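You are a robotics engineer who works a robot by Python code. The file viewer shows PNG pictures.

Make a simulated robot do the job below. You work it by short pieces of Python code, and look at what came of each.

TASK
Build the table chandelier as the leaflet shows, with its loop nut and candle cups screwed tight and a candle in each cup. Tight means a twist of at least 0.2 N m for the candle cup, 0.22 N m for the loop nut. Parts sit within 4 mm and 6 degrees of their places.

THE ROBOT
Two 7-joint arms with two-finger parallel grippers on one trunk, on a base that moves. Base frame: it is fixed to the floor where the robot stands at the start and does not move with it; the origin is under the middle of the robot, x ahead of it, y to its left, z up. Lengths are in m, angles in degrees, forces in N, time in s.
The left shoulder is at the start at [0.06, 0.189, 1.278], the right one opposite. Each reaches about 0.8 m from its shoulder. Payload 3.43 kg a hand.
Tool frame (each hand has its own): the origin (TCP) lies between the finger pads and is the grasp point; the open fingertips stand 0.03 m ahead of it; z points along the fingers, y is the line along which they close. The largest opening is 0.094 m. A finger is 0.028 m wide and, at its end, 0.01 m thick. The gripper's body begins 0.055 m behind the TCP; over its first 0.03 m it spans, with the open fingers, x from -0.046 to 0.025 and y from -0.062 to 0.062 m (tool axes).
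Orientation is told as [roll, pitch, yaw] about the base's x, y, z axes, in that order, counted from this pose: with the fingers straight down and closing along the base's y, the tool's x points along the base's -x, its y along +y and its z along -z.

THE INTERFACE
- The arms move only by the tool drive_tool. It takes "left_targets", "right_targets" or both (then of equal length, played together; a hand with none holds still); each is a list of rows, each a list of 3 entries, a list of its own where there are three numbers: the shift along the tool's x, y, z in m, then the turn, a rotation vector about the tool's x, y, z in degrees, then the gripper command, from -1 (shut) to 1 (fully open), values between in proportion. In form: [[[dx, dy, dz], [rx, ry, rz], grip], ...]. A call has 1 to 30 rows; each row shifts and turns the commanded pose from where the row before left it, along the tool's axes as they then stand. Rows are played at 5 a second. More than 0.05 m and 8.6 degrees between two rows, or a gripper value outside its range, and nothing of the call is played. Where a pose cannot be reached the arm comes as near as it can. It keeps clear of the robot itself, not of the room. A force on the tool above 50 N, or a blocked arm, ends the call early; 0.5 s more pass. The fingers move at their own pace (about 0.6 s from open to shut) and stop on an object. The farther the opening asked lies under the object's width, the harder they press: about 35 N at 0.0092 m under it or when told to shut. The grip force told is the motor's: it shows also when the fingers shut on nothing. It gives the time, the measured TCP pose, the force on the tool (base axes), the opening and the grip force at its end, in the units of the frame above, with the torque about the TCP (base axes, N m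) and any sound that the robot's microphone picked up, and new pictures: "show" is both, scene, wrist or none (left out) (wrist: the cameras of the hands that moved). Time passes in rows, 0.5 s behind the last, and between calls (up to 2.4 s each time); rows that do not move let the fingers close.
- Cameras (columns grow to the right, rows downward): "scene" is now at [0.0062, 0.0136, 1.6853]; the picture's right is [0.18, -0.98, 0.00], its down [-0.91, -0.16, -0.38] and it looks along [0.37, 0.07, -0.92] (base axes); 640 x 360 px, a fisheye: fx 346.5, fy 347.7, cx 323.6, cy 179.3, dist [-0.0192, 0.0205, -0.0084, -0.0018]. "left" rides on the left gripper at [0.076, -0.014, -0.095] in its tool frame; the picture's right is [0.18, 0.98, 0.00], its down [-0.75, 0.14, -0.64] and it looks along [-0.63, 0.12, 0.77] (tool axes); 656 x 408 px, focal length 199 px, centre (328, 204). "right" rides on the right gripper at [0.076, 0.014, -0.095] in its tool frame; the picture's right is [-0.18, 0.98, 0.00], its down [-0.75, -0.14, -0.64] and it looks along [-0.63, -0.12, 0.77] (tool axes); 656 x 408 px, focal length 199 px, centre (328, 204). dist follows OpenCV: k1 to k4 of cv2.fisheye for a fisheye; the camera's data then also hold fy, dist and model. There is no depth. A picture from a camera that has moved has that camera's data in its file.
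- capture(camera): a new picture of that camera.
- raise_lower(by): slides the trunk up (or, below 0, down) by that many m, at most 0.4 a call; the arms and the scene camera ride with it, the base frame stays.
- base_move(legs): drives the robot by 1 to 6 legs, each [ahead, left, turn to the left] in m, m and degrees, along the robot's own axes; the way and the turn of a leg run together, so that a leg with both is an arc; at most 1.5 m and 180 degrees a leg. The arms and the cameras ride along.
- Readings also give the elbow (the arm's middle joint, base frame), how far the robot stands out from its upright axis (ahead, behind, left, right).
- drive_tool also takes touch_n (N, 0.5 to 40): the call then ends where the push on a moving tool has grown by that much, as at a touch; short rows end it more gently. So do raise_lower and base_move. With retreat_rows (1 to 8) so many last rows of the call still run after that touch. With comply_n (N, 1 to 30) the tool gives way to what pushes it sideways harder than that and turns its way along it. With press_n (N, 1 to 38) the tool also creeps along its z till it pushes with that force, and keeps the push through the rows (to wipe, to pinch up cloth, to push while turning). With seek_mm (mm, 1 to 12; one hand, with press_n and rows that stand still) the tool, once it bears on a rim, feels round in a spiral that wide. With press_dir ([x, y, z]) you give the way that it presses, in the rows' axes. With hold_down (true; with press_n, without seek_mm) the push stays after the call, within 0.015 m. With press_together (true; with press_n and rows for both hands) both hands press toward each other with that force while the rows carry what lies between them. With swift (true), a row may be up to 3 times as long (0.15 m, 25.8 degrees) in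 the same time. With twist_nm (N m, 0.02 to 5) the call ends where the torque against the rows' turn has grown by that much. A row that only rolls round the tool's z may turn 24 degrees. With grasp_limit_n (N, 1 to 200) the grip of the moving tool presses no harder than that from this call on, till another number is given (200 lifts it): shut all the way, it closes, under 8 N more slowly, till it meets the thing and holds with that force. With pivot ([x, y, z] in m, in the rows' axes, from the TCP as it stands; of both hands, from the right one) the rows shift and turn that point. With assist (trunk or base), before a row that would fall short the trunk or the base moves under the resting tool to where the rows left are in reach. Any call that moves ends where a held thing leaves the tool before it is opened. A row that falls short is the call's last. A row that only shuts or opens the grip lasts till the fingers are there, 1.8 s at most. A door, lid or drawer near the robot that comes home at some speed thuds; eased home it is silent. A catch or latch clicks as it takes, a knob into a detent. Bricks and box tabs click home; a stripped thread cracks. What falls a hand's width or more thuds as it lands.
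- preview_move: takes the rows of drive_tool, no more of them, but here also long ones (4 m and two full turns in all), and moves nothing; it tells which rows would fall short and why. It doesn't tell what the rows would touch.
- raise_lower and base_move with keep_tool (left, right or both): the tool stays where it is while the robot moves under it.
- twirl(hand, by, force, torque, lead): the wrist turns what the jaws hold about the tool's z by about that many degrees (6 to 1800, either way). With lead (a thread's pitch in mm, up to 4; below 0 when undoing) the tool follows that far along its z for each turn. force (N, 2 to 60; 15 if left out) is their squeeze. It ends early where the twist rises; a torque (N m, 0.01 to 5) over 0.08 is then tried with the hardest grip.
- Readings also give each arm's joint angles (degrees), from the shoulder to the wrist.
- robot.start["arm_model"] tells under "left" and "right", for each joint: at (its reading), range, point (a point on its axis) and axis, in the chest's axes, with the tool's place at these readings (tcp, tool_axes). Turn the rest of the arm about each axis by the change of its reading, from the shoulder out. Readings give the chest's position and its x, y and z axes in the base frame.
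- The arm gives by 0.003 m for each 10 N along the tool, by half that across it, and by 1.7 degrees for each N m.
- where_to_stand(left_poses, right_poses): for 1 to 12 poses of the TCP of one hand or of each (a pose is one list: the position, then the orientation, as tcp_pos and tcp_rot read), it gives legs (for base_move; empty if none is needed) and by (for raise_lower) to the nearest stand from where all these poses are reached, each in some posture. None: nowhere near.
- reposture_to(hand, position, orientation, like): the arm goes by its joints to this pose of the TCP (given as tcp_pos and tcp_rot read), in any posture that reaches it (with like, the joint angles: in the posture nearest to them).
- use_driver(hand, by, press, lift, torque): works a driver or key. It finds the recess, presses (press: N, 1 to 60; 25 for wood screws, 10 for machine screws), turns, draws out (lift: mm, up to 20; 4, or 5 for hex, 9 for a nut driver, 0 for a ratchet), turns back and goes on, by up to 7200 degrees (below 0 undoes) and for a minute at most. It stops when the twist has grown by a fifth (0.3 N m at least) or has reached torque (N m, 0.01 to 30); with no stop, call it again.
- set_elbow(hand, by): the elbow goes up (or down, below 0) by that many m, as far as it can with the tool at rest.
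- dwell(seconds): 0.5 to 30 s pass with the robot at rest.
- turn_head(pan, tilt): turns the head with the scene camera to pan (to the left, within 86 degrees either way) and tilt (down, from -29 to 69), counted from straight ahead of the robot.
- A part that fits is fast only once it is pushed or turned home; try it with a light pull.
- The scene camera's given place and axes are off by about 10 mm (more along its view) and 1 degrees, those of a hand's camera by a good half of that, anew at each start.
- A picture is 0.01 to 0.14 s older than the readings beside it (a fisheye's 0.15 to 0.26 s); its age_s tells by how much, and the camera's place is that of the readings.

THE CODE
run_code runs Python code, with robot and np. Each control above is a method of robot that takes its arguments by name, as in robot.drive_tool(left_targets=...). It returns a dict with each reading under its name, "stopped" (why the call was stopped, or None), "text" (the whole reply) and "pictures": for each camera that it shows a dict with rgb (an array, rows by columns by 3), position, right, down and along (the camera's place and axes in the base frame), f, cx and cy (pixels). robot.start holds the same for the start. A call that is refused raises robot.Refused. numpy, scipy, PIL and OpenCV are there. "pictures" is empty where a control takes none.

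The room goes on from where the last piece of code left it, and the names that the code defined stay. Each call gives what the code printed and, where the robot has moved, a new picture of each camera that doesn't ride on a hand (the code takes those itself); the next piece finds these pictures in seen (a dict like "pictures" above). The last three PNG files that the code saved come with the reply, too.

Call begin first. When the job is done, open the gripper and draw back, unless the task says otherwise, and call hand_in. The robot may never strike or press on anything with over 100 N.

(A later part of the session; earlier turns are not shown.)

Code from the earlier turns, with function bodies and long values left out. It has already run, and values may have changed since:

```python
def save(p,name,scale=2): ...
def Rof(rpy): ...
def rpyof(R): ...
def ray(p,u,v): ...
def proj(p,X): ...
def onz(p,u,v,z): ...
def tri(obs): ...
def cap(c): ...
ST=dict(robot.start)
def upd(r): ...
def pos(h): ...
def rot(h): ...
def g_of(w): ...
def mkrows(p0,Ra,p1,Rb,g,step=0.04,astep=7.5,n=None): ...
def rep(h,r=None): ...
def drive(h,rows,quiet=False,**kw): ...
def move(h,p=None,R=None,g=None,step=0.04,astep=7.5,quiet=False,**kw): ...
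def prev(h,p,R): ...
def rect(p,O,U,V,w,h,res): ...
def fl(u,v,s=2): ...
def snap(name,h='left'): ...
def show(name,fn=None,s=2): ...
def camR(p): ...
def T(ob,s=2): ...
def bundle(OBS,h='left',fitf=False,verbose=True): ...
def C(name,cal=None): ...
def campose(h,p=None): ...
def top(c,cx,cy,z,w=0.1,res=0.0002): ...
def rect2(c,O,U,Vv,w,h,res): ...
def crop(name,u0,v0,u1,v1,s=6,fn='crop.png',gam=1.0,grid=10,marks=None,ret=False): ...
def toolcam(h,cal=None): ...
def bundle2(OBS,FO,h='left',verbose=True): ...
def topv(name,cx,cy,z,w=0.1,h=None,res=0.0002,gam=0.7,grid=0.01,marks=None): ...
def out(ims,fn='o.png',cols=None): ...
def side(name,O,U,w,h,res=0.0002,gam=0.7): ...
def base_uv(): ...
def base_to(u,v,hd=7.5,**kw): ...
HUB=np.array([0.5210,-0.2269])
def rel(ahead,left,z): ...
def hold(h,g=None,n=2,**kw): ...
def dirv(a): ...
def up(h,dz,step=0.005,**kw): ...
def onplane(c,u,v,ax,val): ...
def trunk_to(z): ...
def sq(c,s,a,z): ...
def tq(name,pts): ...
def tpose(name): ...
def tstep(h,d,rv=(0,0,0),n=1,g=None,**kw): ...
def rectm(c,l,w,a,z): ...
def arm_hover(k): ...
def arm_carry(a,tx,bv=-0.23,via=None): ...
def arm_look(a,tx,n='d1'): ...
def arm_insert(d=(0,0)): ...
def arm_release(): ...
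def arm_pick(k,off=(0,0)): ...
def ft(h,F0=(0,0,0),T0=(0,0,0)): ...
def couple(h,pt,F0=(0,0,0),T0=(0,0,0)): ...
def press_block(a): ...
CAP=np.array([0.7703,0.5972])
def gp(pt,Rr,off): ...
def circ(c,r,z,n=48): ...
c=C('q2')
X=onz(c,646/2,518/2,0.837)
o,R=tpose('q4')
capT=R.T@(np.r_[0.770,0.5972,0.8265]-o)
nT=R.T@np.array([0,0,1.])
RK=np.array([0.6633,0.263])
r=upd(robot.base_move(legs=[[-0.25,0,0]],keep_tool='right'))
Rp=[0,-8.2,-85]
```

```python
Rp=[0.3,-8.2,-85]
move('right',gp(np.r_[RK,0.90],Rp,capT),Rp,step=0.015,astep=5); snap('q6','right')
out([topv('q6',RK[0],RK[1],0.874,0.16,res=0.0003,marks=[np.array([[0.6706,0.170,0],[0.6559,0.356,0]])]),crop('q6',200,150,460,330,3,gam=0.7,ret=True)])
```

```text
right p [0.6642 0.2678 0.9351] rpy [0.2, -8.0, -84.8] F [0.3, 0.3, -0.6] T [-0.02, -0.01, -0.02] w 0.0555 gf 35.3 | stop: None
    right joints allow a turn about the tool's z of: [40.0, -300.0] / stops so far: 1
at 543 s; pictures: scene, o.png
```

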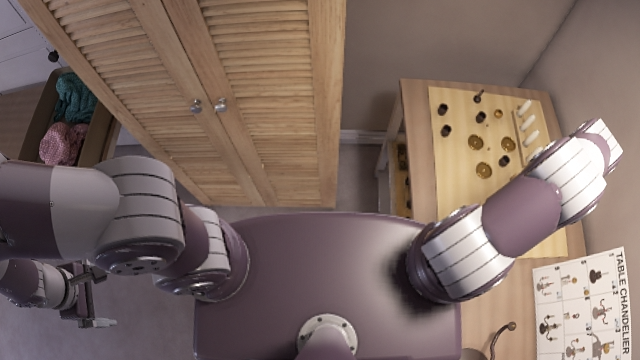

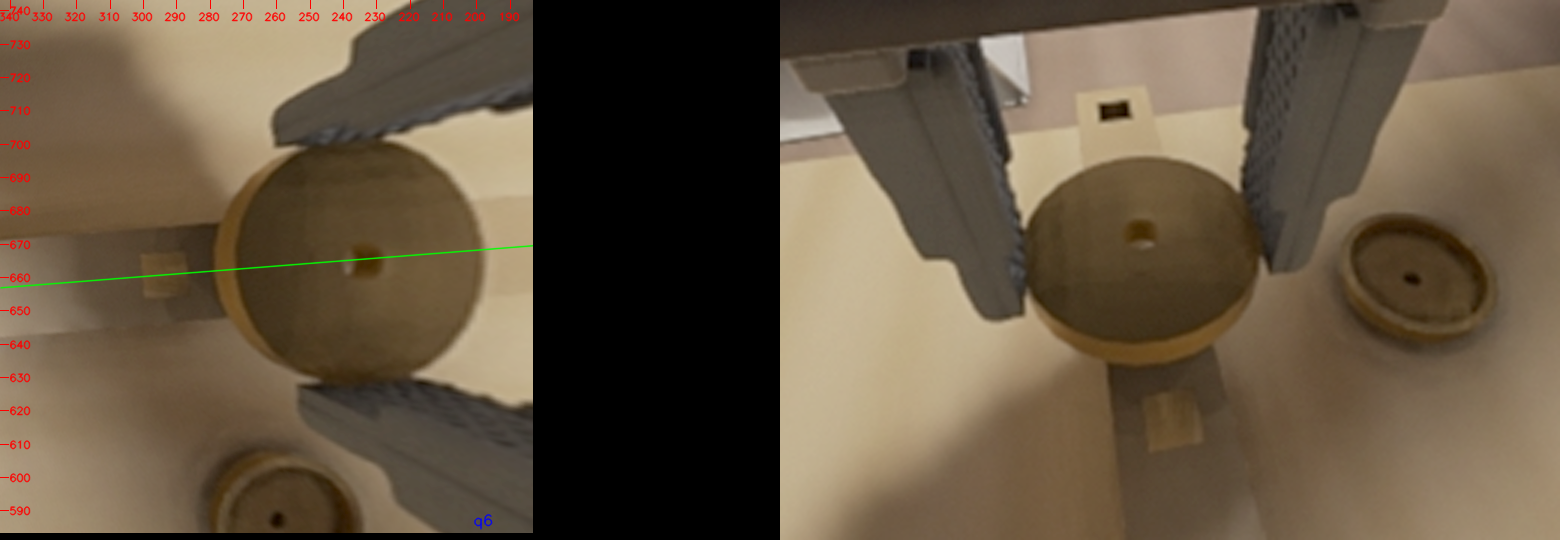

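```python
up('right',-0.018,0.006,quiet=True)
r=up('right',-0.014,0.0015,touch_n=2.5)
snap('q7','right'); o,R=tpose('q7'); capW=o+R@capT; print('cap bottom',capW)
hold('right',g_of(0.076),4)
RT=[0,32,-85]; GT=np.array([-0.003,0,0.027])
move('right',gp(capW+[0,0,0.006],[0,10,-85],GT),[0,10,-85],astep=4,quiet=True)
move('right',gp(capW+[0,0,0.0035],RT,GT),RT,astep=4); print(ST['right_joint angles'])
snap('q8','right')
out([topv('q8',capW[0],capW[1],capW[2]+0.0105,0.1,res=0.0002,marks=[circ(capW,0.028,0),circ(capW,0.0045,0)]),crop('q8',200,150,460,330,3,gam=0.7,ret=True)])
```

```text
right p [0.6647 0.2683 0.9085] rpy [0.2, -8.1, -84.8] F [-0.1, 0.6, -0.5] T [-0.02, -0.01, 0.04] w 0.0553 gf 34.9 | stop: stopped in row 8 (right hand): the force on the tool changed by as much as was asked; the commanded pose now lies on the row's line, as far along as the tool got
    right joints allow a turn about the tool's z of: [40.0, -300.0] / stops so far: 1 / stopped in row 8 (right hand): the force on the tool changed by as much as was asked; the commanded pose now lies on the row's line, as far along as the tool got
cap bottom [0.6642 0.263  0.8747]
right p [0.6639 0.2668 0.9088] rpy [0.2, -8.1, -84.8] F [1.1, -0.4, 0.1] T [0.03, -0.01, -0.01] w 0.0765 gf 0.0 | stop: None
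    right joints allow a turn about the tool's z of: [40.0, -300.0] / stops so far: 1
right p [0.6649 0.251  0.9024] rpy [0.1, 32.2, -84.9] F [-0.1, 1.0, 0.4] T [-0.03, -0.03, 0.03] w 0.0765 gf 0.1 | stop: None
    right joints allow a turn about the tool's z of: [150.0, -230.0] / stops so far: 1
[79.4, 53.8, 67.7, 32.2, 63.3, 35.4, 47.5]
at 551 s; pictures: scene, o.png
```

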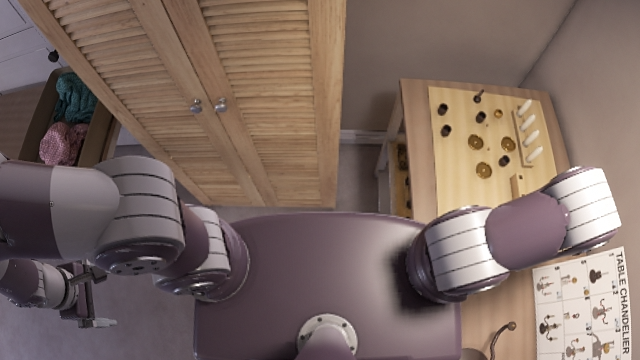

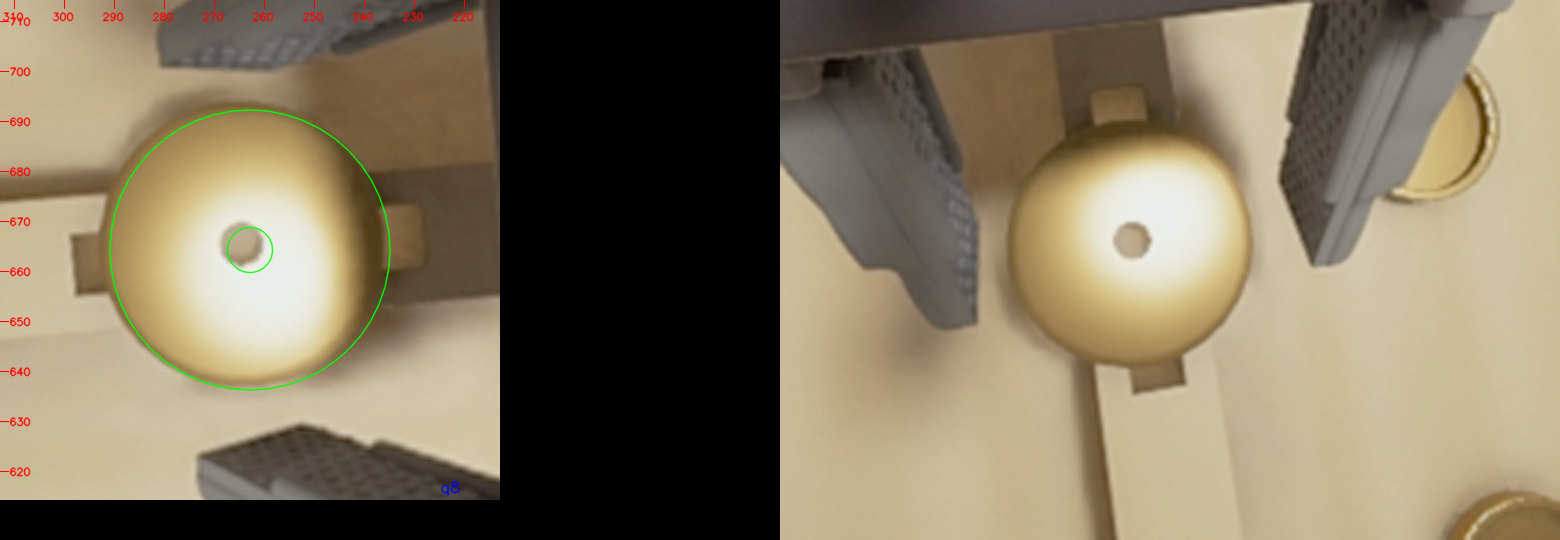

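```python
o,R=tpose('q8'); cm=np.array([0.6654,0.2645,0.8745+0.0035]); ct=R.T@(cm-o); print(ct)
tstep('right',ct-GT)
hold('right',-1,4); snap('q9','right')
r=up('right',0.015,0.003,touch_n=6); hold('right',n=3); snap('q10','right')
out([crop(n,240,170,420,290,5,gam=0.9,ret=True) for n in ('q9','q10')])
print(tpose('q9'))
```

```text
[-0.0007  0.0026  0.0289]
right p [0.667  0.2549 0.9037] rpy [0.1, 32.2, -84.9] F [0.2, 1.0, -0.8] T [0.02, -0.02, -0.02] w 0.0765 gf 0.1 | stop: None
    right joints allow a turn about the tool's z of: [150.0, -230.0] / stops so far: 1
right p [0.6668 0.255  0.9033] rpy [-0.1, 32.0, -85.0] F [-0.1, 0.1, 0.4] T [-0.01, 0.0, 0.02] w 0.0549 gf 34.8 | stop: None
    right joints allow a turn about the tool's z of: [150.0, -230.0] / stops so far: 1
right p [0.6662 0.2553 0.9164] rpy [-0.1, 32.0, -85.0] F [-0.2, 0.5, -1.1] T [0.0, 0.01, 0.03] w 0.0549 gf 34.6 | stop: None
    right joints allow a turn about the tool's z of: [150.0, -230.0] / stops so far: 1
right p [0.6663 0.2552 0.9163] rpy [-0.1, 32.0, -85.0] F [0.6, 0.7, 0.3] T [-0.02, -0.01, -0.03] w 0.0549 gf 34.4 | stop: None
    right joints allow a turn about the tool's z of: [150.0, -230.0] / stops so far: 1
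(array([0.6664, 0.2537, 0.9024]), array([[-0.0734,  0.9961, -0.0483],
       [ 0.8441,  0.0878,  0.529 ],
       [ 0.5312, -0.002 , -0.8473]]))
at 556 s; pictures: scene, o.png
```

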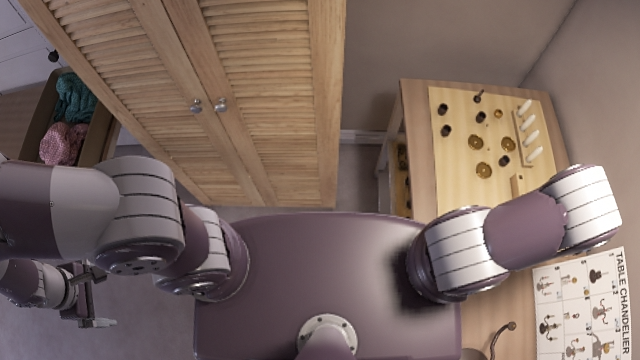

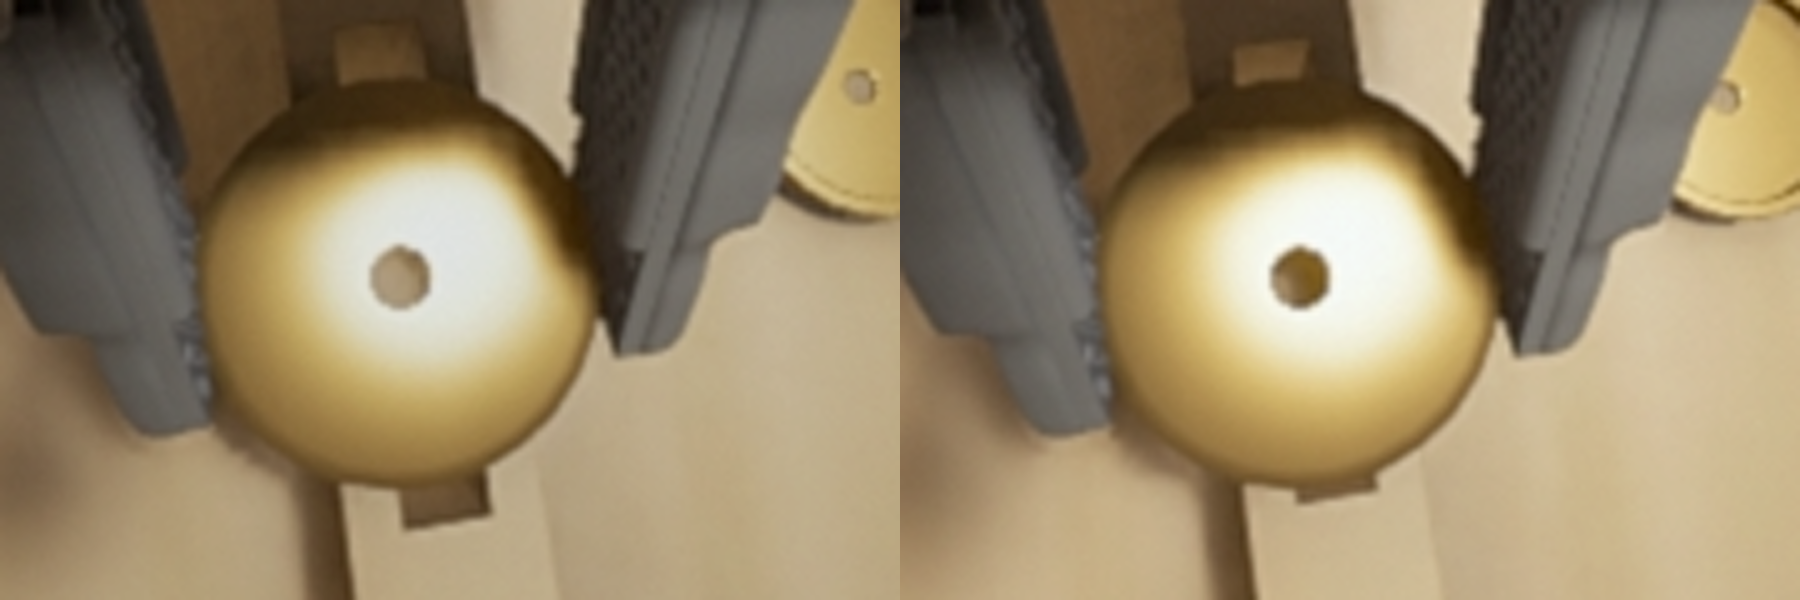

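```python
o,R=tpose('q9'); X=onz(C('q9'),320,225.4,0.885); capT=R.T@(X-[0,0,0.0105]-o); nT=R.T@np.array([0,0,1.]); print(capT,nT)
up('right',0.08,0.02)
move('right',rel(0.30,-0.42,1.06),[0,32,-69],step=0.025)
trunk_to(1.40); rep('right'); print(ST['right_joint angles'])
base_to(0.09,-0.40,97.5)
r=upd(robot.turn_head(pan=-80,tilt=55)); save(r['pictures']['scene'],'scene.png',2)
```

```text
[-0.0048  0.0005  0.03  ] [ 0.5312 -0.002  -0.8473]
right p [0.6661 0.2551 0.996 ] rpy [-0.1, 32.0, -85.0] F [-0.7, 0.6, -1.3] T [0.02, -0.02, 0.03] w 0.0549 gf 34.7 | stop: None
    right joints allow a turn about the tool's z of: [140.0, -240.0] / stops so far: 1
right p [0.4922 0.2871 1.0608] rpy [0.1, 31.9, -69.0] F [0.3, 0.3, -1.0] T [0.01, 0.01, -0.01] w 0.0549 gf 34.9 | stop: None
    right joints allow a turn about the tool's z of: [170.0, -220.0] / stops so far: 1
right p [0.4917 0.2873 1.1345] rpy [0.2, 31.9, -69.0] F [0.4, -1.3, -0.5] T [-0.03, -0.02, -0.01] w 0.0549 gf 35.3 | stop: None
[62.1, -1.7, 81.8, 78.6, 70.4, 32.8, 40.3]
base [ 0.086  -0.3995 97.6   ] None chest z 1.3965
at 566 s; pictures: scene, scene.png
```

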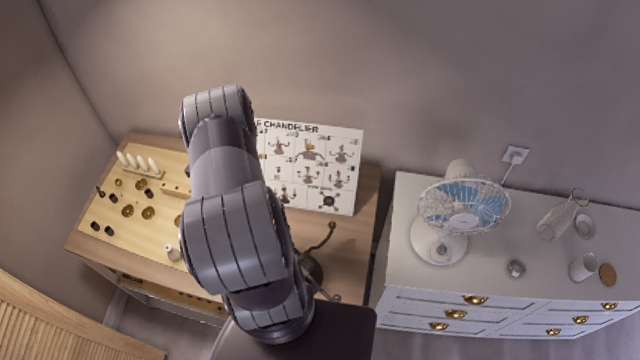

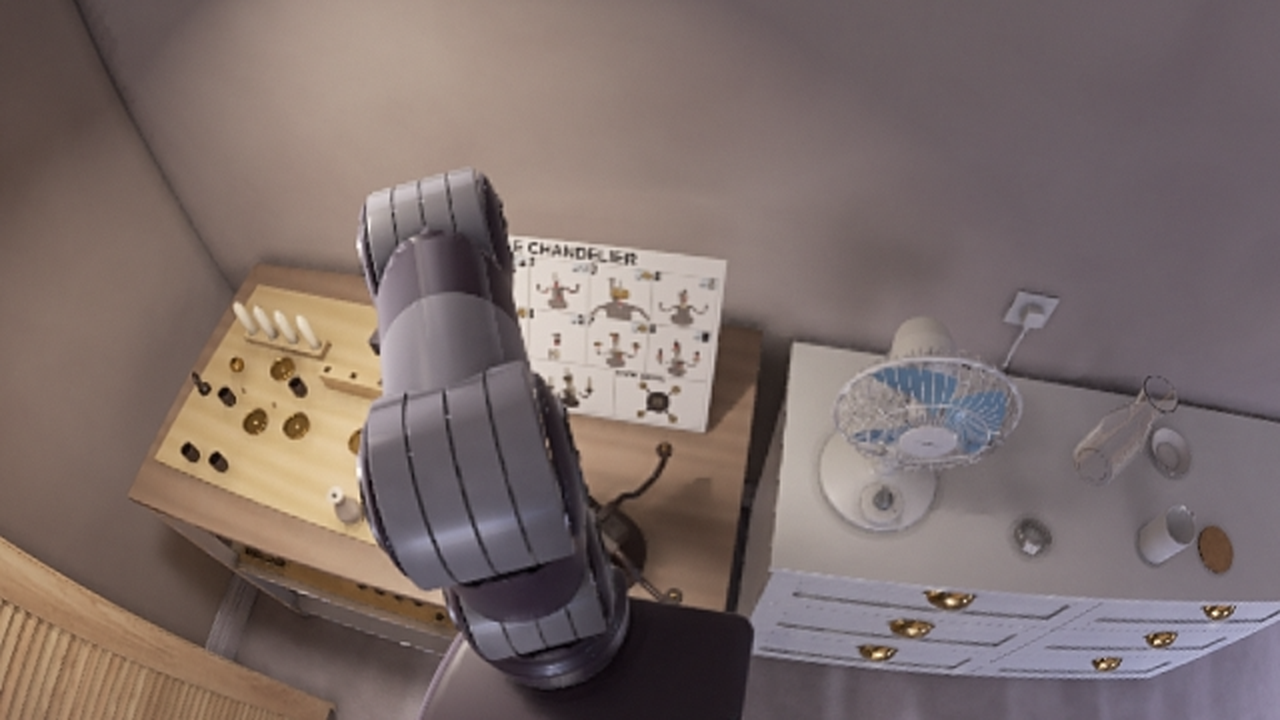

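```python
base_to(0.086,-0.63,97.5)
RT=[0,32,-69]
move('right',gp(np.r_[HUB,1.085],RT,capT),RT,step=0.015); print(ST['right_joint angles'])
prev('right',gp(np.r_[HUB,0.935],RT,capT),RT)
move('right',gp(np.r_[HUB,1.066],RT,capT),RT,step=0.005,touch_n=3)
snap('q11','right')
out([crop('q11',290,195,350,255,12,gam=0.8,ret=True,marks=[np.r_[HUB,1.0586],circ(HUB,0.003,1.0586)]),crop('q11',220,140,440,320,4,gam=0.8,ret=True)])
```

```text
base [ 0.0887 -0.6264 97.8   ] None chest z 1.395
right p [ 0.5254 -0.2386  1.112 ] rpy [0.1, 31.8, -69.1] F [0.2, -1.3, -0.5] T [-0.04, 0.01, 0.0] w 0.0549 gf 35.3 | stop: None
    right joints allow a turn about the tool's z of: [170.0, -220.0] / stops so far: 1
[56.5, 0.4, 86.3, 73.8, 77.6, 30.4, 38.0]
every row is in reach
right p [ 0.524  -0.2372  1.0945] rpy [0.1, 32.2, -68.8] F [-0.1, -0.3, -0.9] T [0.0, -0.03, -0.01] w 0.0549 gf 35.7 | stop: None
    right joints allow a turn about the tool's z of: [180.0, -210.0] / stops so far: 1
at 571 s; pictures: scene, o.png
```

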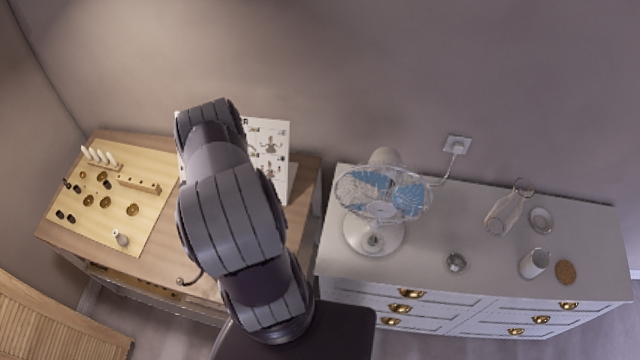

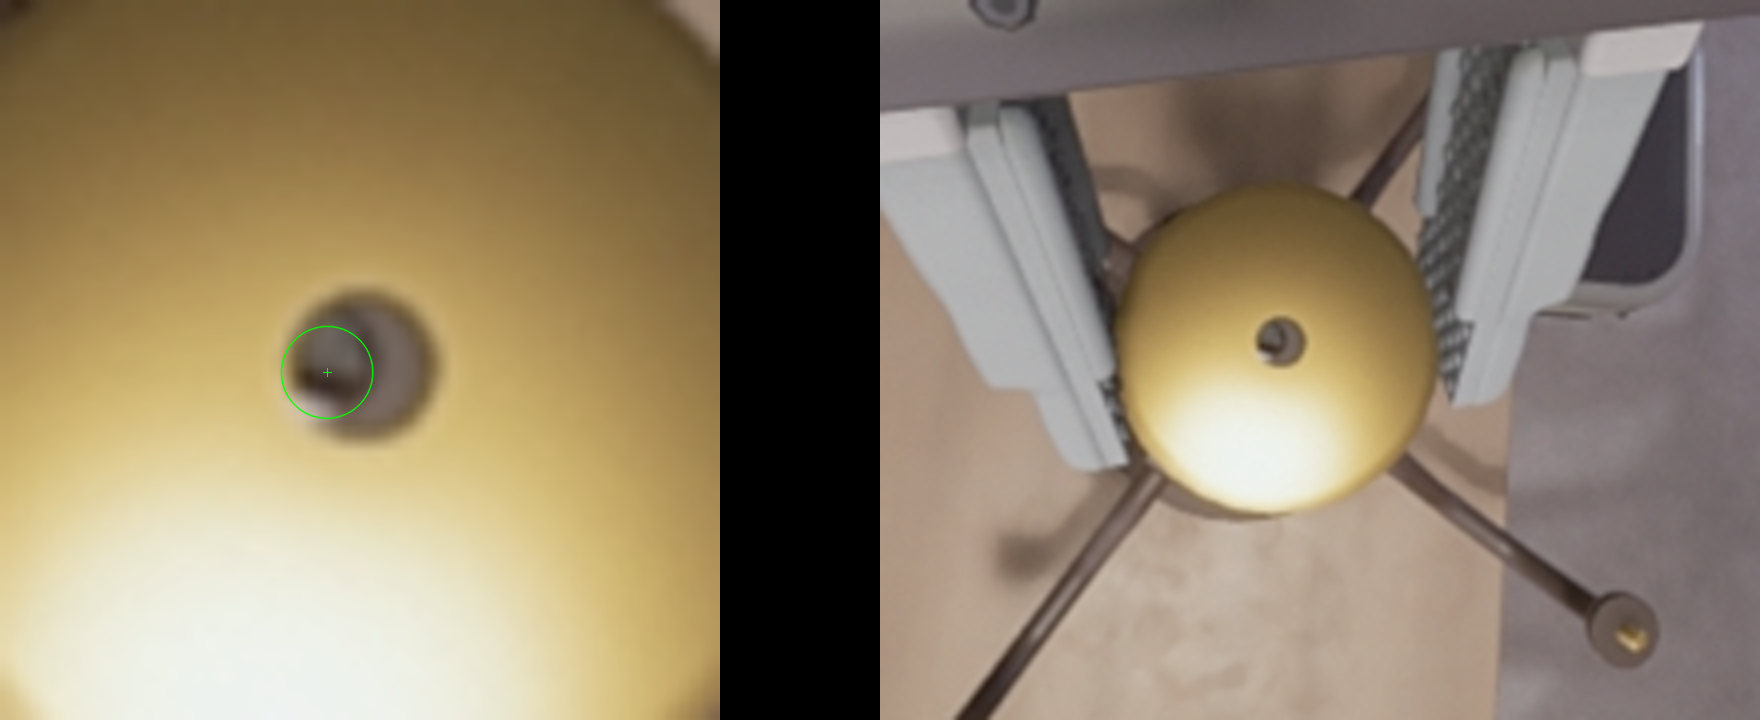

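```python
def wstep(h,d,n=1,**kw): return tstep(h,rot(h).T@np.array(d,float),n=n,**kw)
o,R=tpose('q11'); tip=onz(C('q11'),290+325/12,195+355/12,1.0586); hb=o+R@capT; print(tip,hb)
wstep('right',[tip[0]-hb[0],tip[1]-hb[1],-0.004],n=2)
snap('q12','right')
r=up('right',-0.016,0.002,touch_n=2.5)
snap('q13','right')
out([crop(n,290,195,350,255,10,gam=0.8,ret=True) for n in ('q12','q13')])
```

```text
[ 0.5214 -0.228   1.0586] [ 0.52   -0.2271  1.0662]
right p [ 0.5247 -0.2387  1.0891] rpy [0.0, 32.2, -68.8] F [0.1, -0.4, 0.2] T [-0.01, -0.02, -0.05] w 0.0549 gf 34.8 | stop: None
    right joints allow a turn about the tool's z of: [180.0, -210.0] / stops so far: 1
right p [ 0.5249 -0.2374  1.0745] rpy [0.0, 32.2, -68.8] F [-0.5, -1.0, -0.8] T [0.0, 0.01, 0.01] w 0.0548 gf 35.1 | stop: stopped in row 8 (right hand): the force on the tool changed by as much as was asked; the commanded pose now lies on the row's line, as far along as the tool got
    right joints allow a turn about the tool's z of: [180.0, -210.0] / stops so far: 1 / stopped in row 8 (right hand): the force on the tool changed by as much as was asked; the commanded pose now lies on the row's line, as far along as the tool got
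at 576 s; pictures: scene, o.png
```

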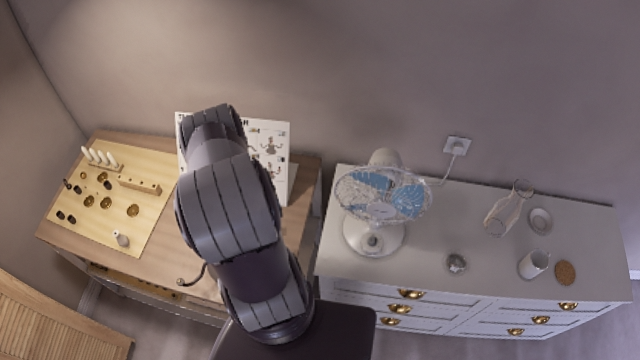

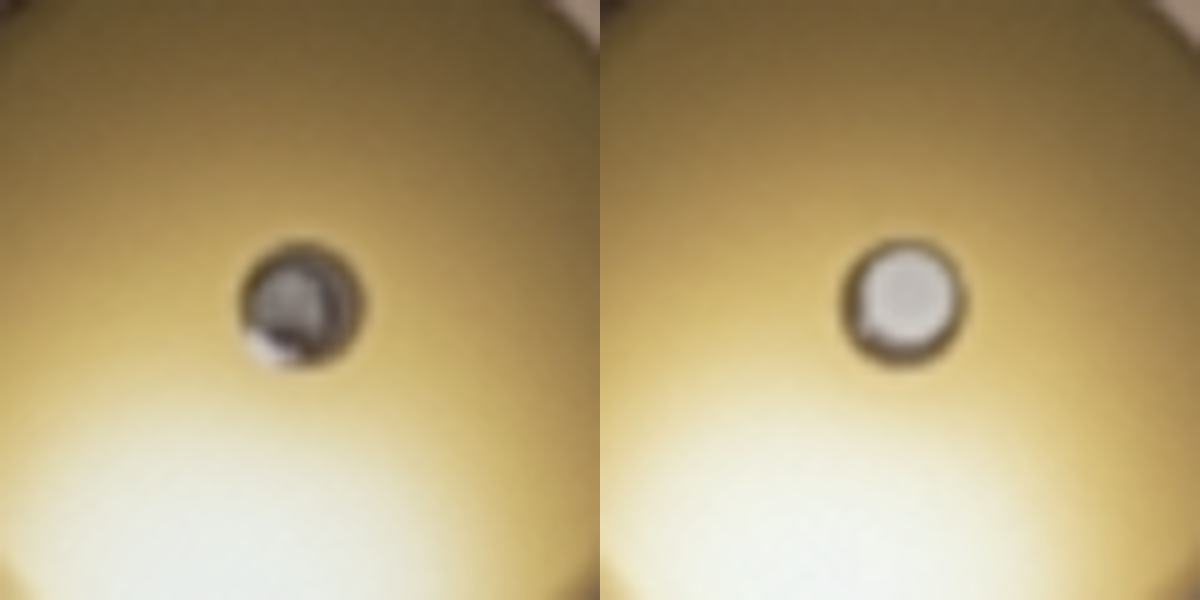

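```python
def slide(h,ztarget,F0=(0,0,-0.6),dz=0.012,tn=5,k=0.0002,maxn=20):
    stuck=0
    for i in range(maxn):
        rem=pos(h)[2]-ztarget
        if rem<0.001: break
        r=up(h,-min(dz,rem),0.003,touch_n=tn,quiet=True)
        hold(h,n=3,quiet=True); F=np.array(ST[h+'_contact_force'])-F0
        print(pos(h),F.round(1),ST[h+'_ft_torque'],'stop' if r['stopped'] else '')
        if r['stopped']:
            stuck+=1
            if stuck>=2: break
        else: stuck=0
        if np.hypot(F[0],F[1])>1.0: wstep(h,[F[0]*k,F[1]*k,0],quiet=True)
slide('right',1.0)
snap('q14','right'); out([crop('q14',220,140,440,320,4,gam=0.8,ret=True)])
```

```text
[ 0.5255 -0.2376  1.0634] [ 0.2 -1.4 -0.1] [-0.02, -0.02, 0.03] 
[ 0.5238 -0.2396  1.0503] [0.2 1.  0.4] [0.0, 0.0, 0.01] 
[ 0.5256 -0.2381  1.0371] [-0.6 -0.4 -0.1] [-0.02, 0.01, 0.01] 
[ 0.5258 -0.2389  1.0259] [-0.9 -1.  -0.5] [-0.01, 0.01, 0.02] 
[ 0.525  -0.2388  1.0144] [-0.3  0.3 -0.2] [-0.01, 0.0, -0.01] 
[ 0.5264 -0.2387  1.0026] [ 0.6  0.3 -0.2] [0.0, 0.0, 0.04] 
[ 0.5252 -0.2378  1.0002] [0.1 0.8 0. ] [0.06, 0.0, 0.01]
at 590 s; pictures: scene, o.png
```

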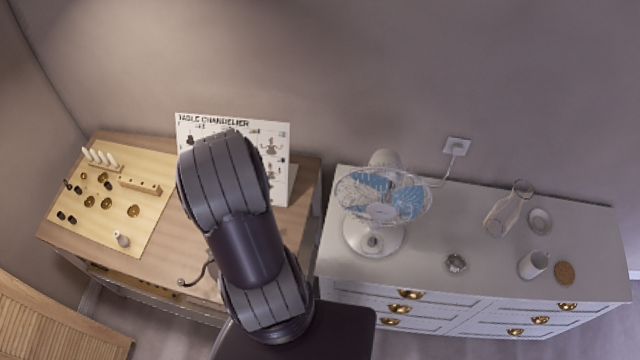

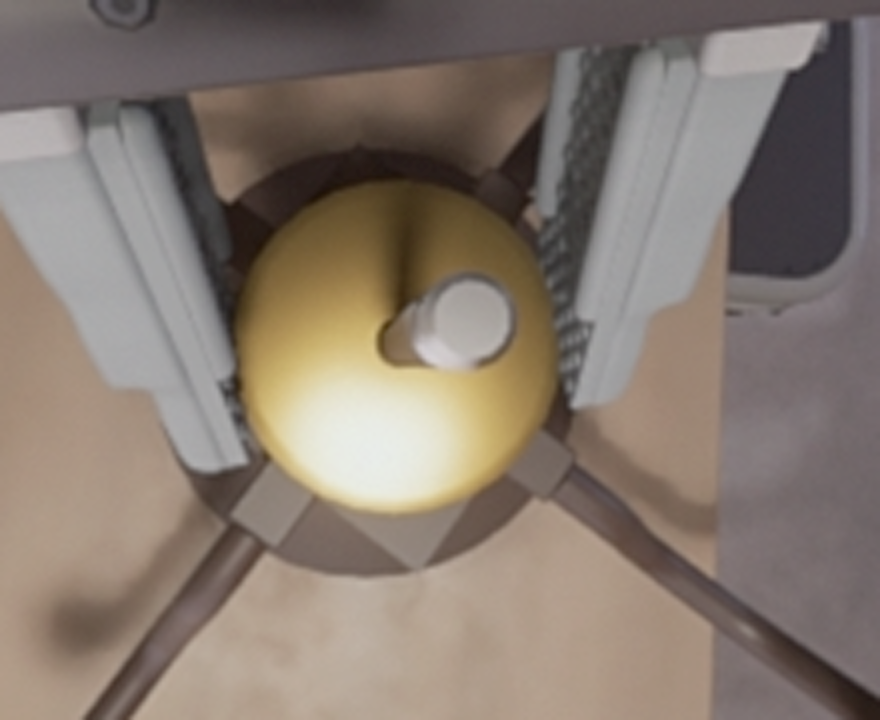

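```python
slide('right',0.970)
r=up('right',-0.012,0.0015,touch_n=4)
snap('q15','right'); o,R=tpose('q15'); print('cap bottom',o+R@capT); out([crop('q15',200,110,460,340,4,gam=0.8,ret=True)])
```

```text
[ 0.5259 -0.2389  0.9888] [-0.5 -0.7  0.2] [-0.03, 0.01, 0.0] 
[ 0.5267 -0.239   0.9771] [-0.4  1.   0.1] [-0.01, 0.02, 0.01] 
[ 0.5242 -0.2384  0.9708] [ 0.8 -0.5  0.4] [-0.02, -0.03, -0.01] 
right p [ 0.5249 -0.2383  0.964 ] rpy [-0.1, 32.2, -68.9] F [0.4, -1.0, -1.1] T [0.03, 0.04, 0.01] w 0.055 gf 34.0 | stop: stopped in row 8 (right hand): the force on the tool changed by as much as was asked; the commanded pose now lies on the row's line, as far along as the tool got
    right joints allow a turn about the tool's z of: [190.0, -200.0] / stops so far: 1 / stopped in row 8 (right hand): the force on the tool changed by as much as was asked; the commanded pose now lies on the row's line, as far along as the tool got
cap bottom [ 0.5213 -0.2268  0.9356]
at 598 s; pictures: scene, o.png
```

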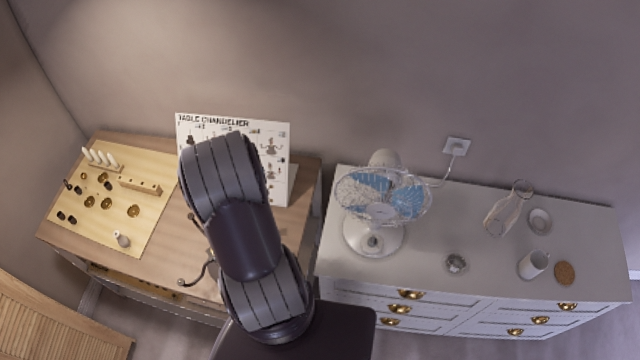

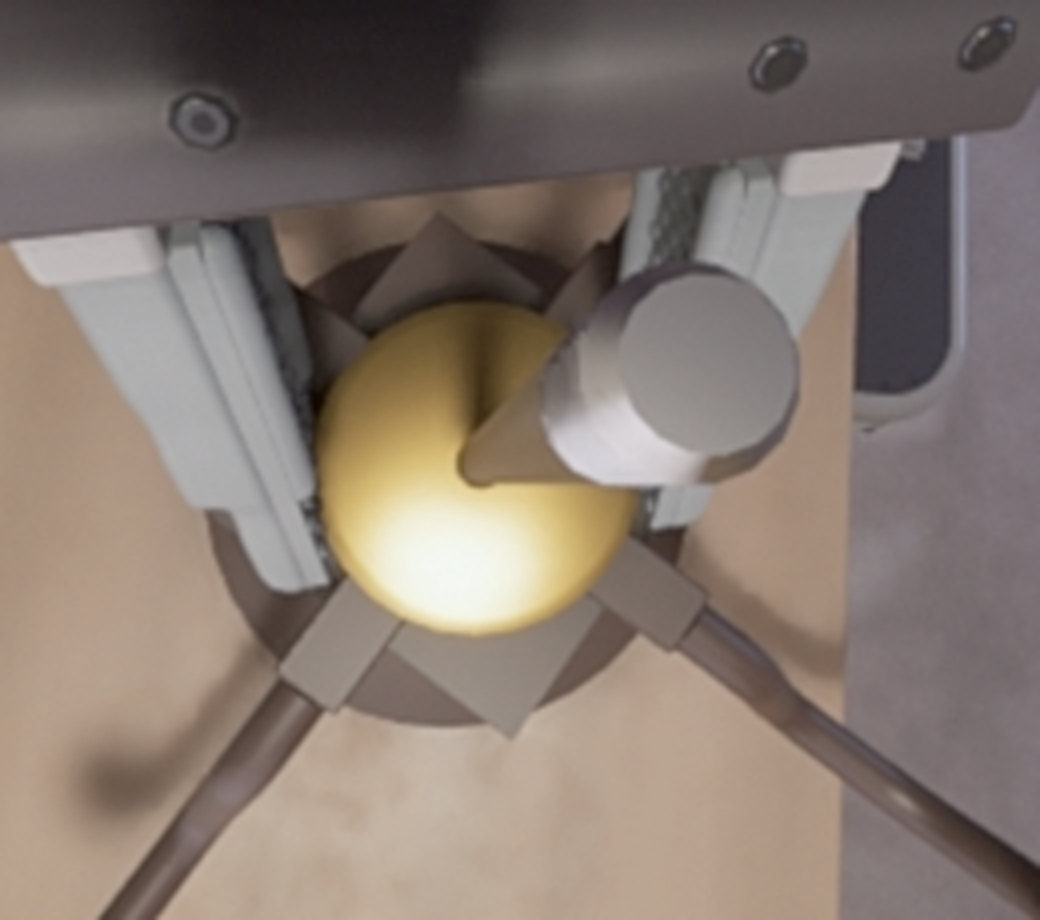

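```python
hold('right',g_of(0.068),3)
up('right',0.02,0.005,touch_n=4); up('right',0.13,0.015,touch_n=5)
snap('q16','right')
move('right',rel(0.30,-0.40,1.16),[0,0,-20],g=1,astep=6); print(ST['right_joint angles'])
base_to(0.086,-0.22,97.5)
trunk_to(1.30)
VASE=np.array([0.436,0.1808])
move('right',[0.47,0.13,0.99],[0,-25,100]); snap('v1','right'); print(ST['right_joint angles'])
out([crop('q16',200,110,460,340,3,gam=0.8,ret=True),crop('v1',200,140,460,370,3,gam=0.8,ret=True)])
```

```text
right p [ 0.5258 -0.2378  0.9626] rpy [-0.1, 32.3, -68.9] F [0.0, -0.2, 0.0] T [0.0, 0.02, 0.01] w 0.068 gf 0.0 | stop: None
    right joints allow a turn about the tool's z of: [190.0, -200.0] / stops so far: 1
right p [ 0.5248 -0.2398  0.9823] rpy [0.0, 32.2, -68.9] F [0.3, -0.4, 0.1] T [0.03, 0.02, 0.02] w 0.068 gf 0.1 | stop: None
    right joints allow a turn about the tool's z of: [190.0, -200.0] / stops so far: 1
right p [ 0.525  -0.238   1.1127] rpy [-0.2, 32.2, -68.9] F [0.1, 0.4, -0.4] T [0.0, -0.04, -0.01] w 0.068 gf 0.2 | stop: None
    right joints allow a turn about the tool's z of: [180.0, -210.0] / stops so far: 1
right p [ 0.525  -0.2591  1.16  ] rpy [-0.1, 0.2, -20.3] F [-0.3, -0.4, 0.3] T [-0.01, 0.01, 0.03] w 0.094 gf 0.1 | stop: None
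    right joints allow a turn about the tool's z of: [90.0, -250.0] / stops so far: 1
[41.4, 19.8, 35.8, 106.2, 0.9, 18.4, 75.8]
base [ 0.0855 -0.2245 97.3   ] None chest z 1.4001
right p [0.4693 0.1305 0.9892] rpy [0.2, -24.8, 99.8] F [1.5, 0.4, 0.1] T [-0.03, 0.0, 0.0] w 0.094 gf 0.0 | stop: None
    right joints allow a turn about the tool's z of: [360.0, -30.0] / stops so far: 1
[55.2, -6.1, 93.7, 75.5, 81.6, 21.0, -136.1]
at 618 s; pictures: scene, o.png
```

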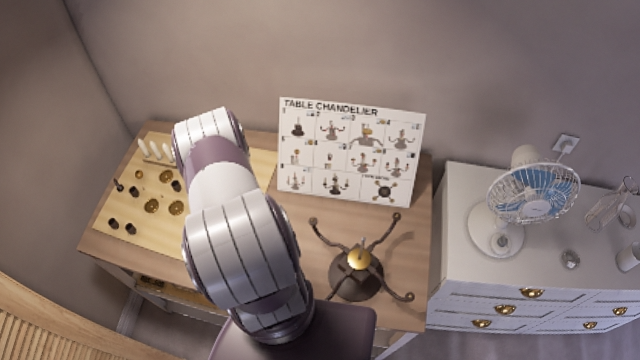

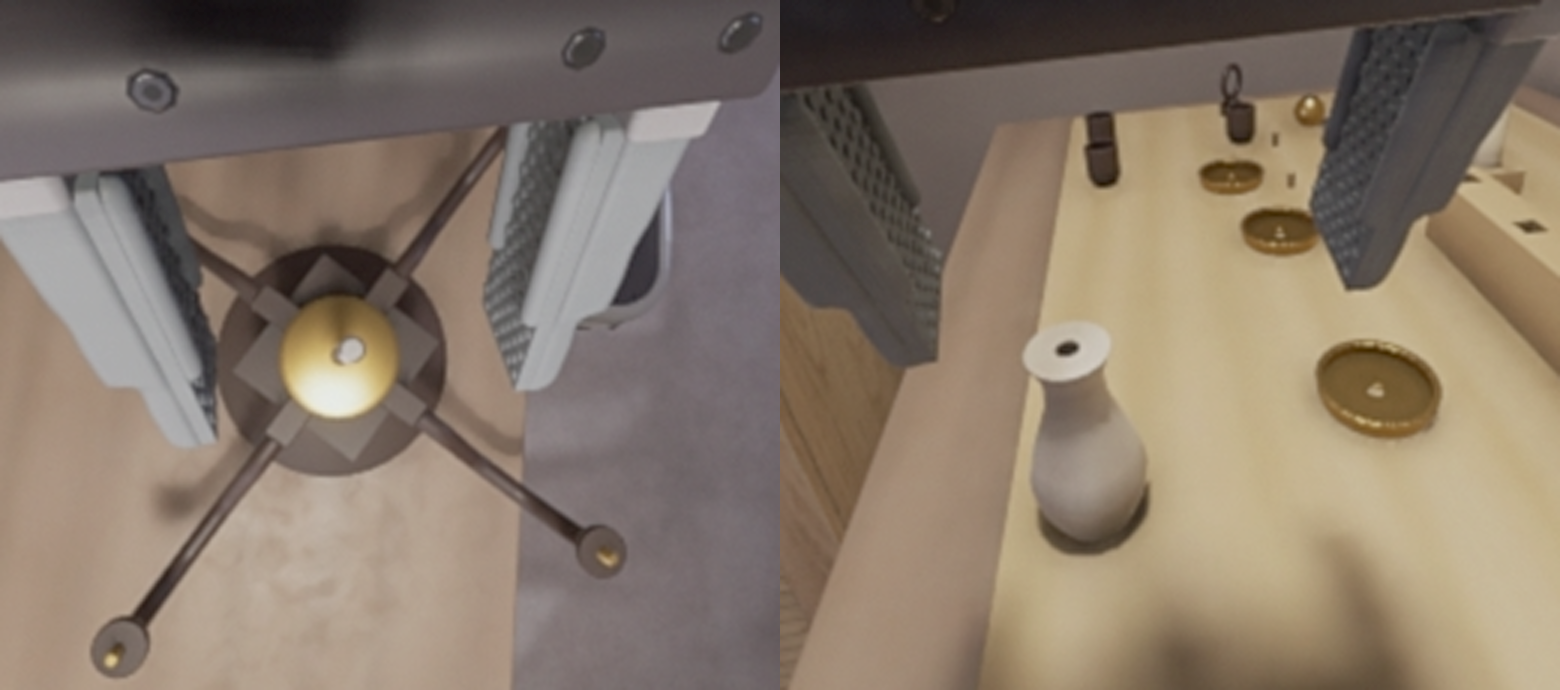

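```python
def sidec(name,ctr,ztop,w=0.07,h=0.1,res=0.0002,gam=0.7):
    c=C(name); d=np.array(ctr)-c['position'][:2]; d/=np.linalg.norm(d); U=np.array([d[1],-d[0],0])
    print(name,'elev',np.degrees(np.arctan2(c['position'][2]-ztop+h/2,np.linalg.norm(np.array(ctr)-c['position'][:2]))).round(0))
    return side(name,np.r_[ctr,ztop]-U*w/2,U,w,h,res,gam)
print(T(dict(a2=(1005,580),a4=(420,441),a5=(916,778),b2=(108,626),b3=(1150,521),h2=(67,641))))
print(tri([(C('v1'),200+(1067-780)/3,140+348/3),(C('a2'),1005/2,580/2),(C('a4'),420/2,441/2),(C('a5'),916/2,778/2)]))
out([sidec(n,VASE,0.92) for n in ('v1','b2','h2','a6')])
```

```text
(array([0.4352, 0.1799, 0.9061]), [0.0011, 0.0004, 0.001, 0.0006, 0.0008, 0.0022])
(array([0.436 , 0.1805, 0.9073]), [0.0008, 0.0007, 0.0002, 0.0004])
v1 elev 46.0
b2 elev 44.0
h2 elev 41.0
a6 elev 42.0
at 618 s; pictures: o.png
```

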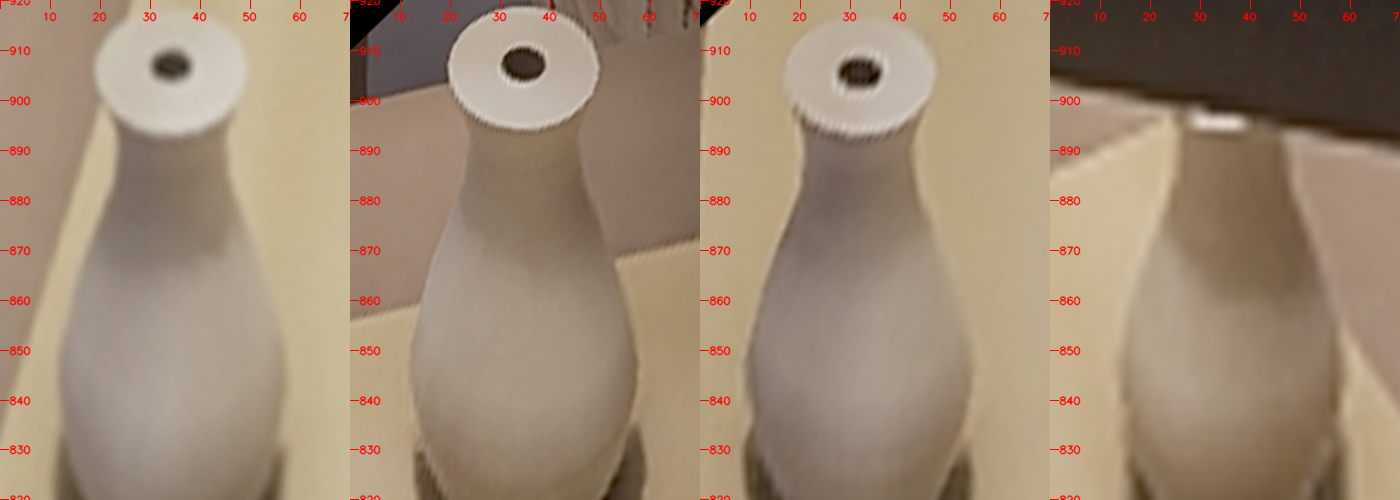

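```python
VASE=np.array([0.436,0.1805])
move('right',np.r_[VASE+[0.01,-0.01],1.01],[0,0,60],g=g_of(0.06),astep=6); print(ST['right_joint angles'])
move('right',np.r_[VASE,0.95],[0,0,60],step=0.02); snap('v2','right')
out([topv('v2',VASE[0],VASE[1],0.907,0.06,res=0.00012,marks=[circ(VASE,0.015,0),circ(VASE,0.004,0)]),crop('v2',220,150,440,330,3,gam=0.8,ret=True)])
print(tpose('v2')[0])
```

```text
right p [0.4484 0.1672 1.0097] rpy [0.3, -1.1, 61.5] F [0.7, 0.6, -0.3] T [0.01, 0.02, -0.01] w 0.0599 gf 0.1 | stop: None
    right joints allow a turn about the tool's z of: [170.0, -170.0] / stops so far: 1
[34.8, 42.6, 6.4, 121.9, 1.4, 8.0, -0.4]
right p [0.4342 0.1801 0.9475] rpy [0.1, 0.2, 60.0] F [0.6, -0.5, 0.2] T [0.03, 0.01, 0.04] w 0.0599 gf 0.1 | stop: None
    right joints allow a turn about the tool's z of: [170.0, -180.0] / stops so far: 1
[0.4341 0.1801 0.9481]
at 623 s; pictures: scene, o.png
```

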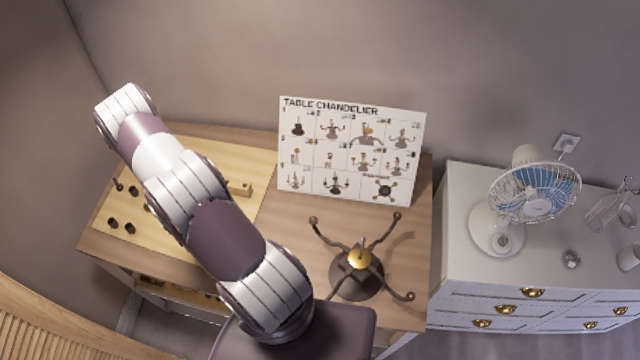

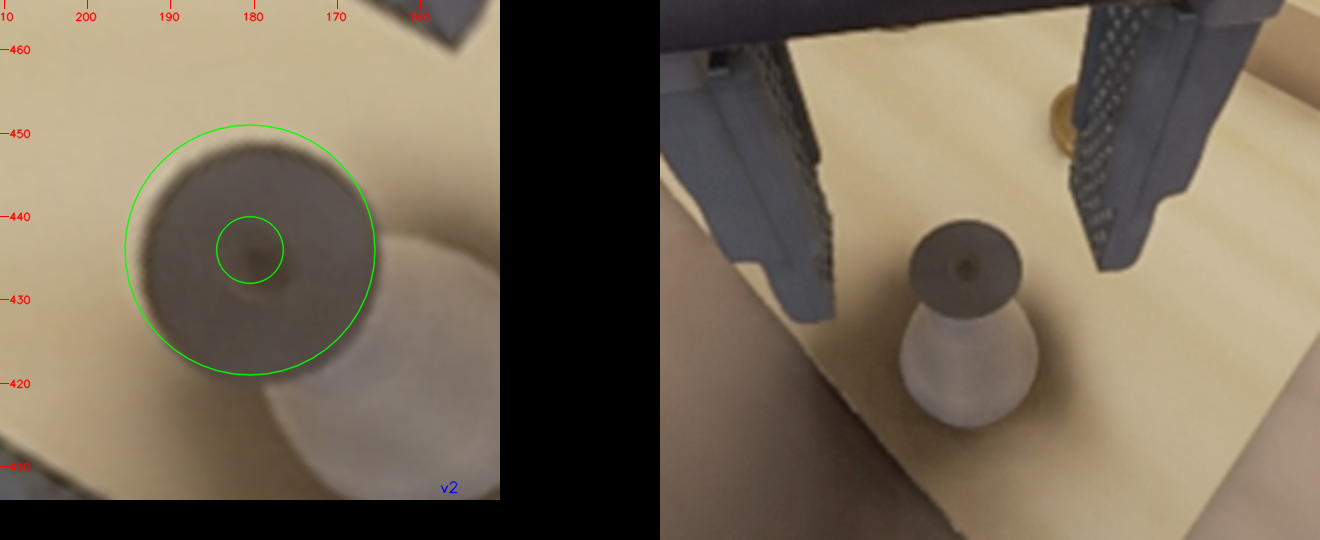

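```python
wstep('right',[0.001,0,-0.02],n=2,quiet=True)
r=up('right',0.9065-pos('right')[2],0.005,touch_n=3); snap('v3','right')
hold('right',-1,5,grasp_limit_n=25); snap('v4','right')
r=up('right',0.02,0.003,touch_n=6); hold('right',n=3); snap('v5','right')
out([crop(n,250,160,400,310,4,gam=0.8,ret=True) for n in ('v3','v4','v5')])
```

```text
right p [0.4358 0.1809 0.9051] rpy [0.0, 0.3, 60.0] F [0.0, 0.5, 1.0] T [-0.01, 0.02, 0.02] w 0.0599 gf 0.1 | stop: None
    right joints allow a turn about the tool's z of: [330.0, -340.0] / stops so far: 1
right p [0.4363 0.1829 0.9051] rpy [0.0, 0.3, 60.0] F [0.4, -0.8, 1.3] T [0.05, -0.08, 0.01] w 0.0289 gf 22.9 | stop: None
    right joints allow a turn about the tool's z of: [330.0, -340.0] / stops so far: 1
right p [0.4361 0.1814 0.9262] rpy [0.1, 0.3, 59.8] F [0.1, -0.1, -0.8] T [-0.01, 0.0, 0.0] w 0.0289 gf 22.8 | stop: None
    right joints allow a turn about the tool's z of: [330.0, -340.0] / stops so far: 1
right p [0.4365 0.1811 0.9263] rpy [0.0, 0.3, 59.8] F [0.2, -0.9, -0.8] T [0.02, -0.02, -0.02] w 0.0289 gf 22.8 | stop: None
    right joints allow a turn about the tool's z of: [330.0, -340.0] / stops so far: 1
at 632 s; pictures: scene, o.png
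```

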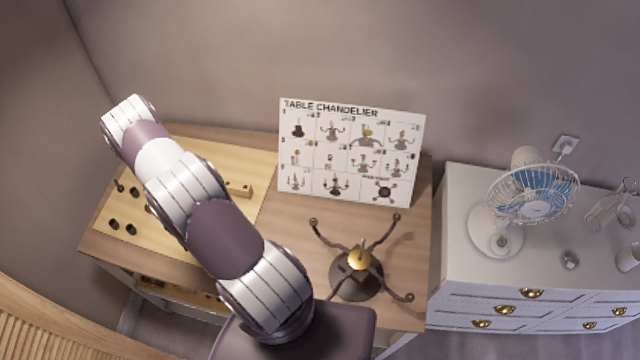

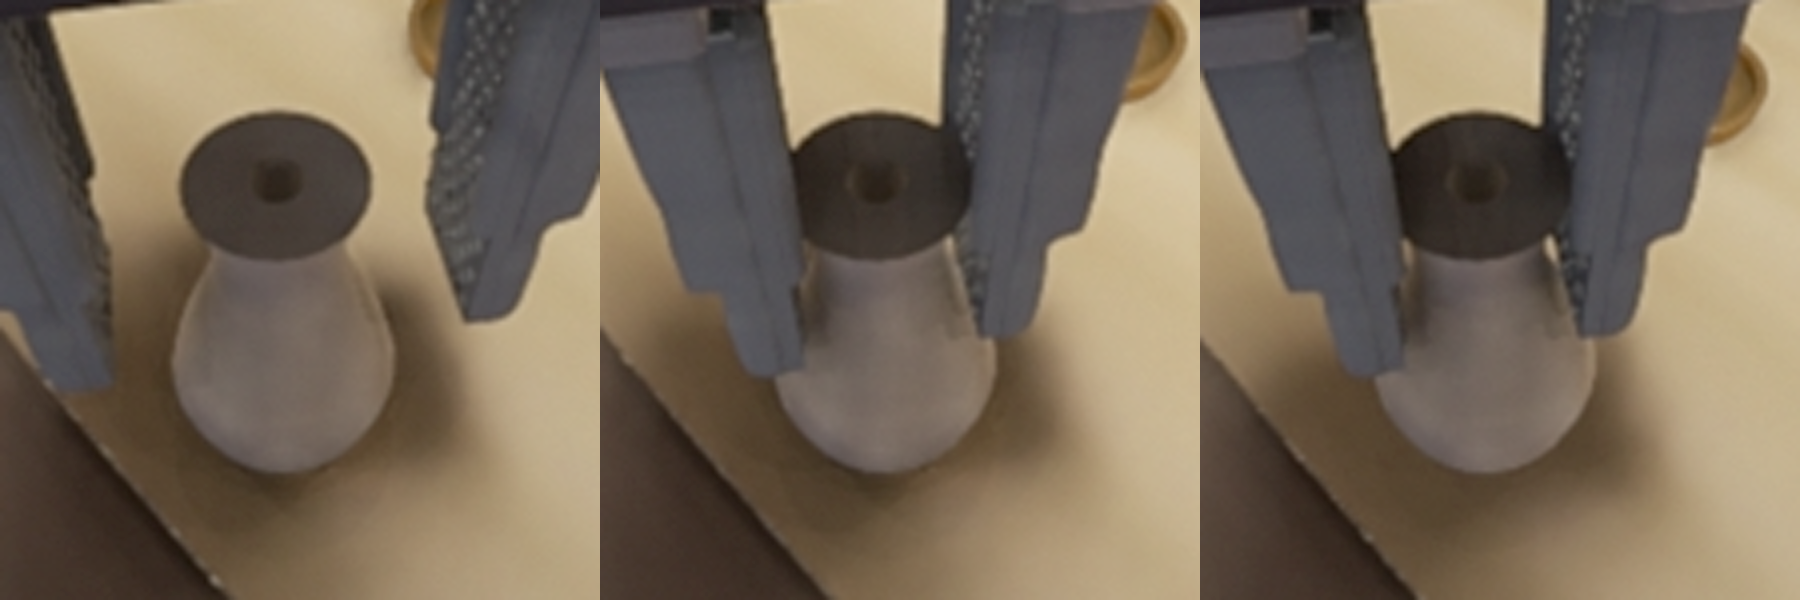

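```python
tcr=toolcam('right')
for z in (-0.002,-0.001,0.0,0.001): print(onplane(tcr,250+277/4,160+181/4,2,z),onplane(tcr,250+279/4,160+112/4,2,z),onplane(tcr,250+277/4,160+260/4,2,z))
up('right',0.14,0.025,quiet=True); trunk_to(1.41)
move('right',rel(0.33,-0.40,1.185),[0,0,60],step=0.025)
base_to(0.086,-0.60,97.5)
move('right',np.r_[HUB+0.035*dirv(60),1.155],[0,0,60],step=0.015); snap('v6','right'); print(ST['right_joint angles'])
out([crop('v6',250,180,400,360,5,gam=0.8,ret=True,marks=[circ(HUB,0.003,1.0586),tq('v6',circ([0,0],0.0145,-0.001)),tq('v6',circ([0,0],0.0222,0.058))])])
```

```text
[ 0.0015  0.0005 -0.002 ] [-0.0128 -0.0021 -0.002 ] [ 0.0156  0.0027 -0.002 ]
[ 0.0007  0.0004 -0.001 ] [-0.0138 -0.0022 -0.001 ] [ 0.015   0.0026 -0.001 ]
[-0.0001  0.0003  0.    ] [-0.0147 -0.0023  0.    ] [0.0143 0.0025 0.    ]
[-0.0009  0.0002  0.001 ] [-0.0157 -0.0025  0.001 ] [0.0136 0.0025 0.001 ]
right p [0.4681 0.1677 1.186 ] rpy [-0.1, 0.0, 59.9] F [-0.1, -0.4, -0.8] T [0.03, 0.0, 0.0] w 0.0289 gf 23.5 | stop: None
    right joints allow a turn about the tool's z of: [170.0, -170.0] / stops so far: 1
base [ 0.0884 -0.5999 96.9   ] None chest z 1.4092
right p [ 0.5395 -0.1989  1.1568] rpy [0.3, -0.2, 60.1] F [-0.2, 0.5, -0.1] T [-0.02, -0.02, 0.0] w 0.0289 gf 22.4 | stop: None
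    right joints allow a turn about the tool's z of: [170.0, -170.0] / stops so far: 1
[40.0, 42.9, 3.1, 117.3, 1.0, 16.4, -4.0]
at 640 s; pictures: scene, o.png
```

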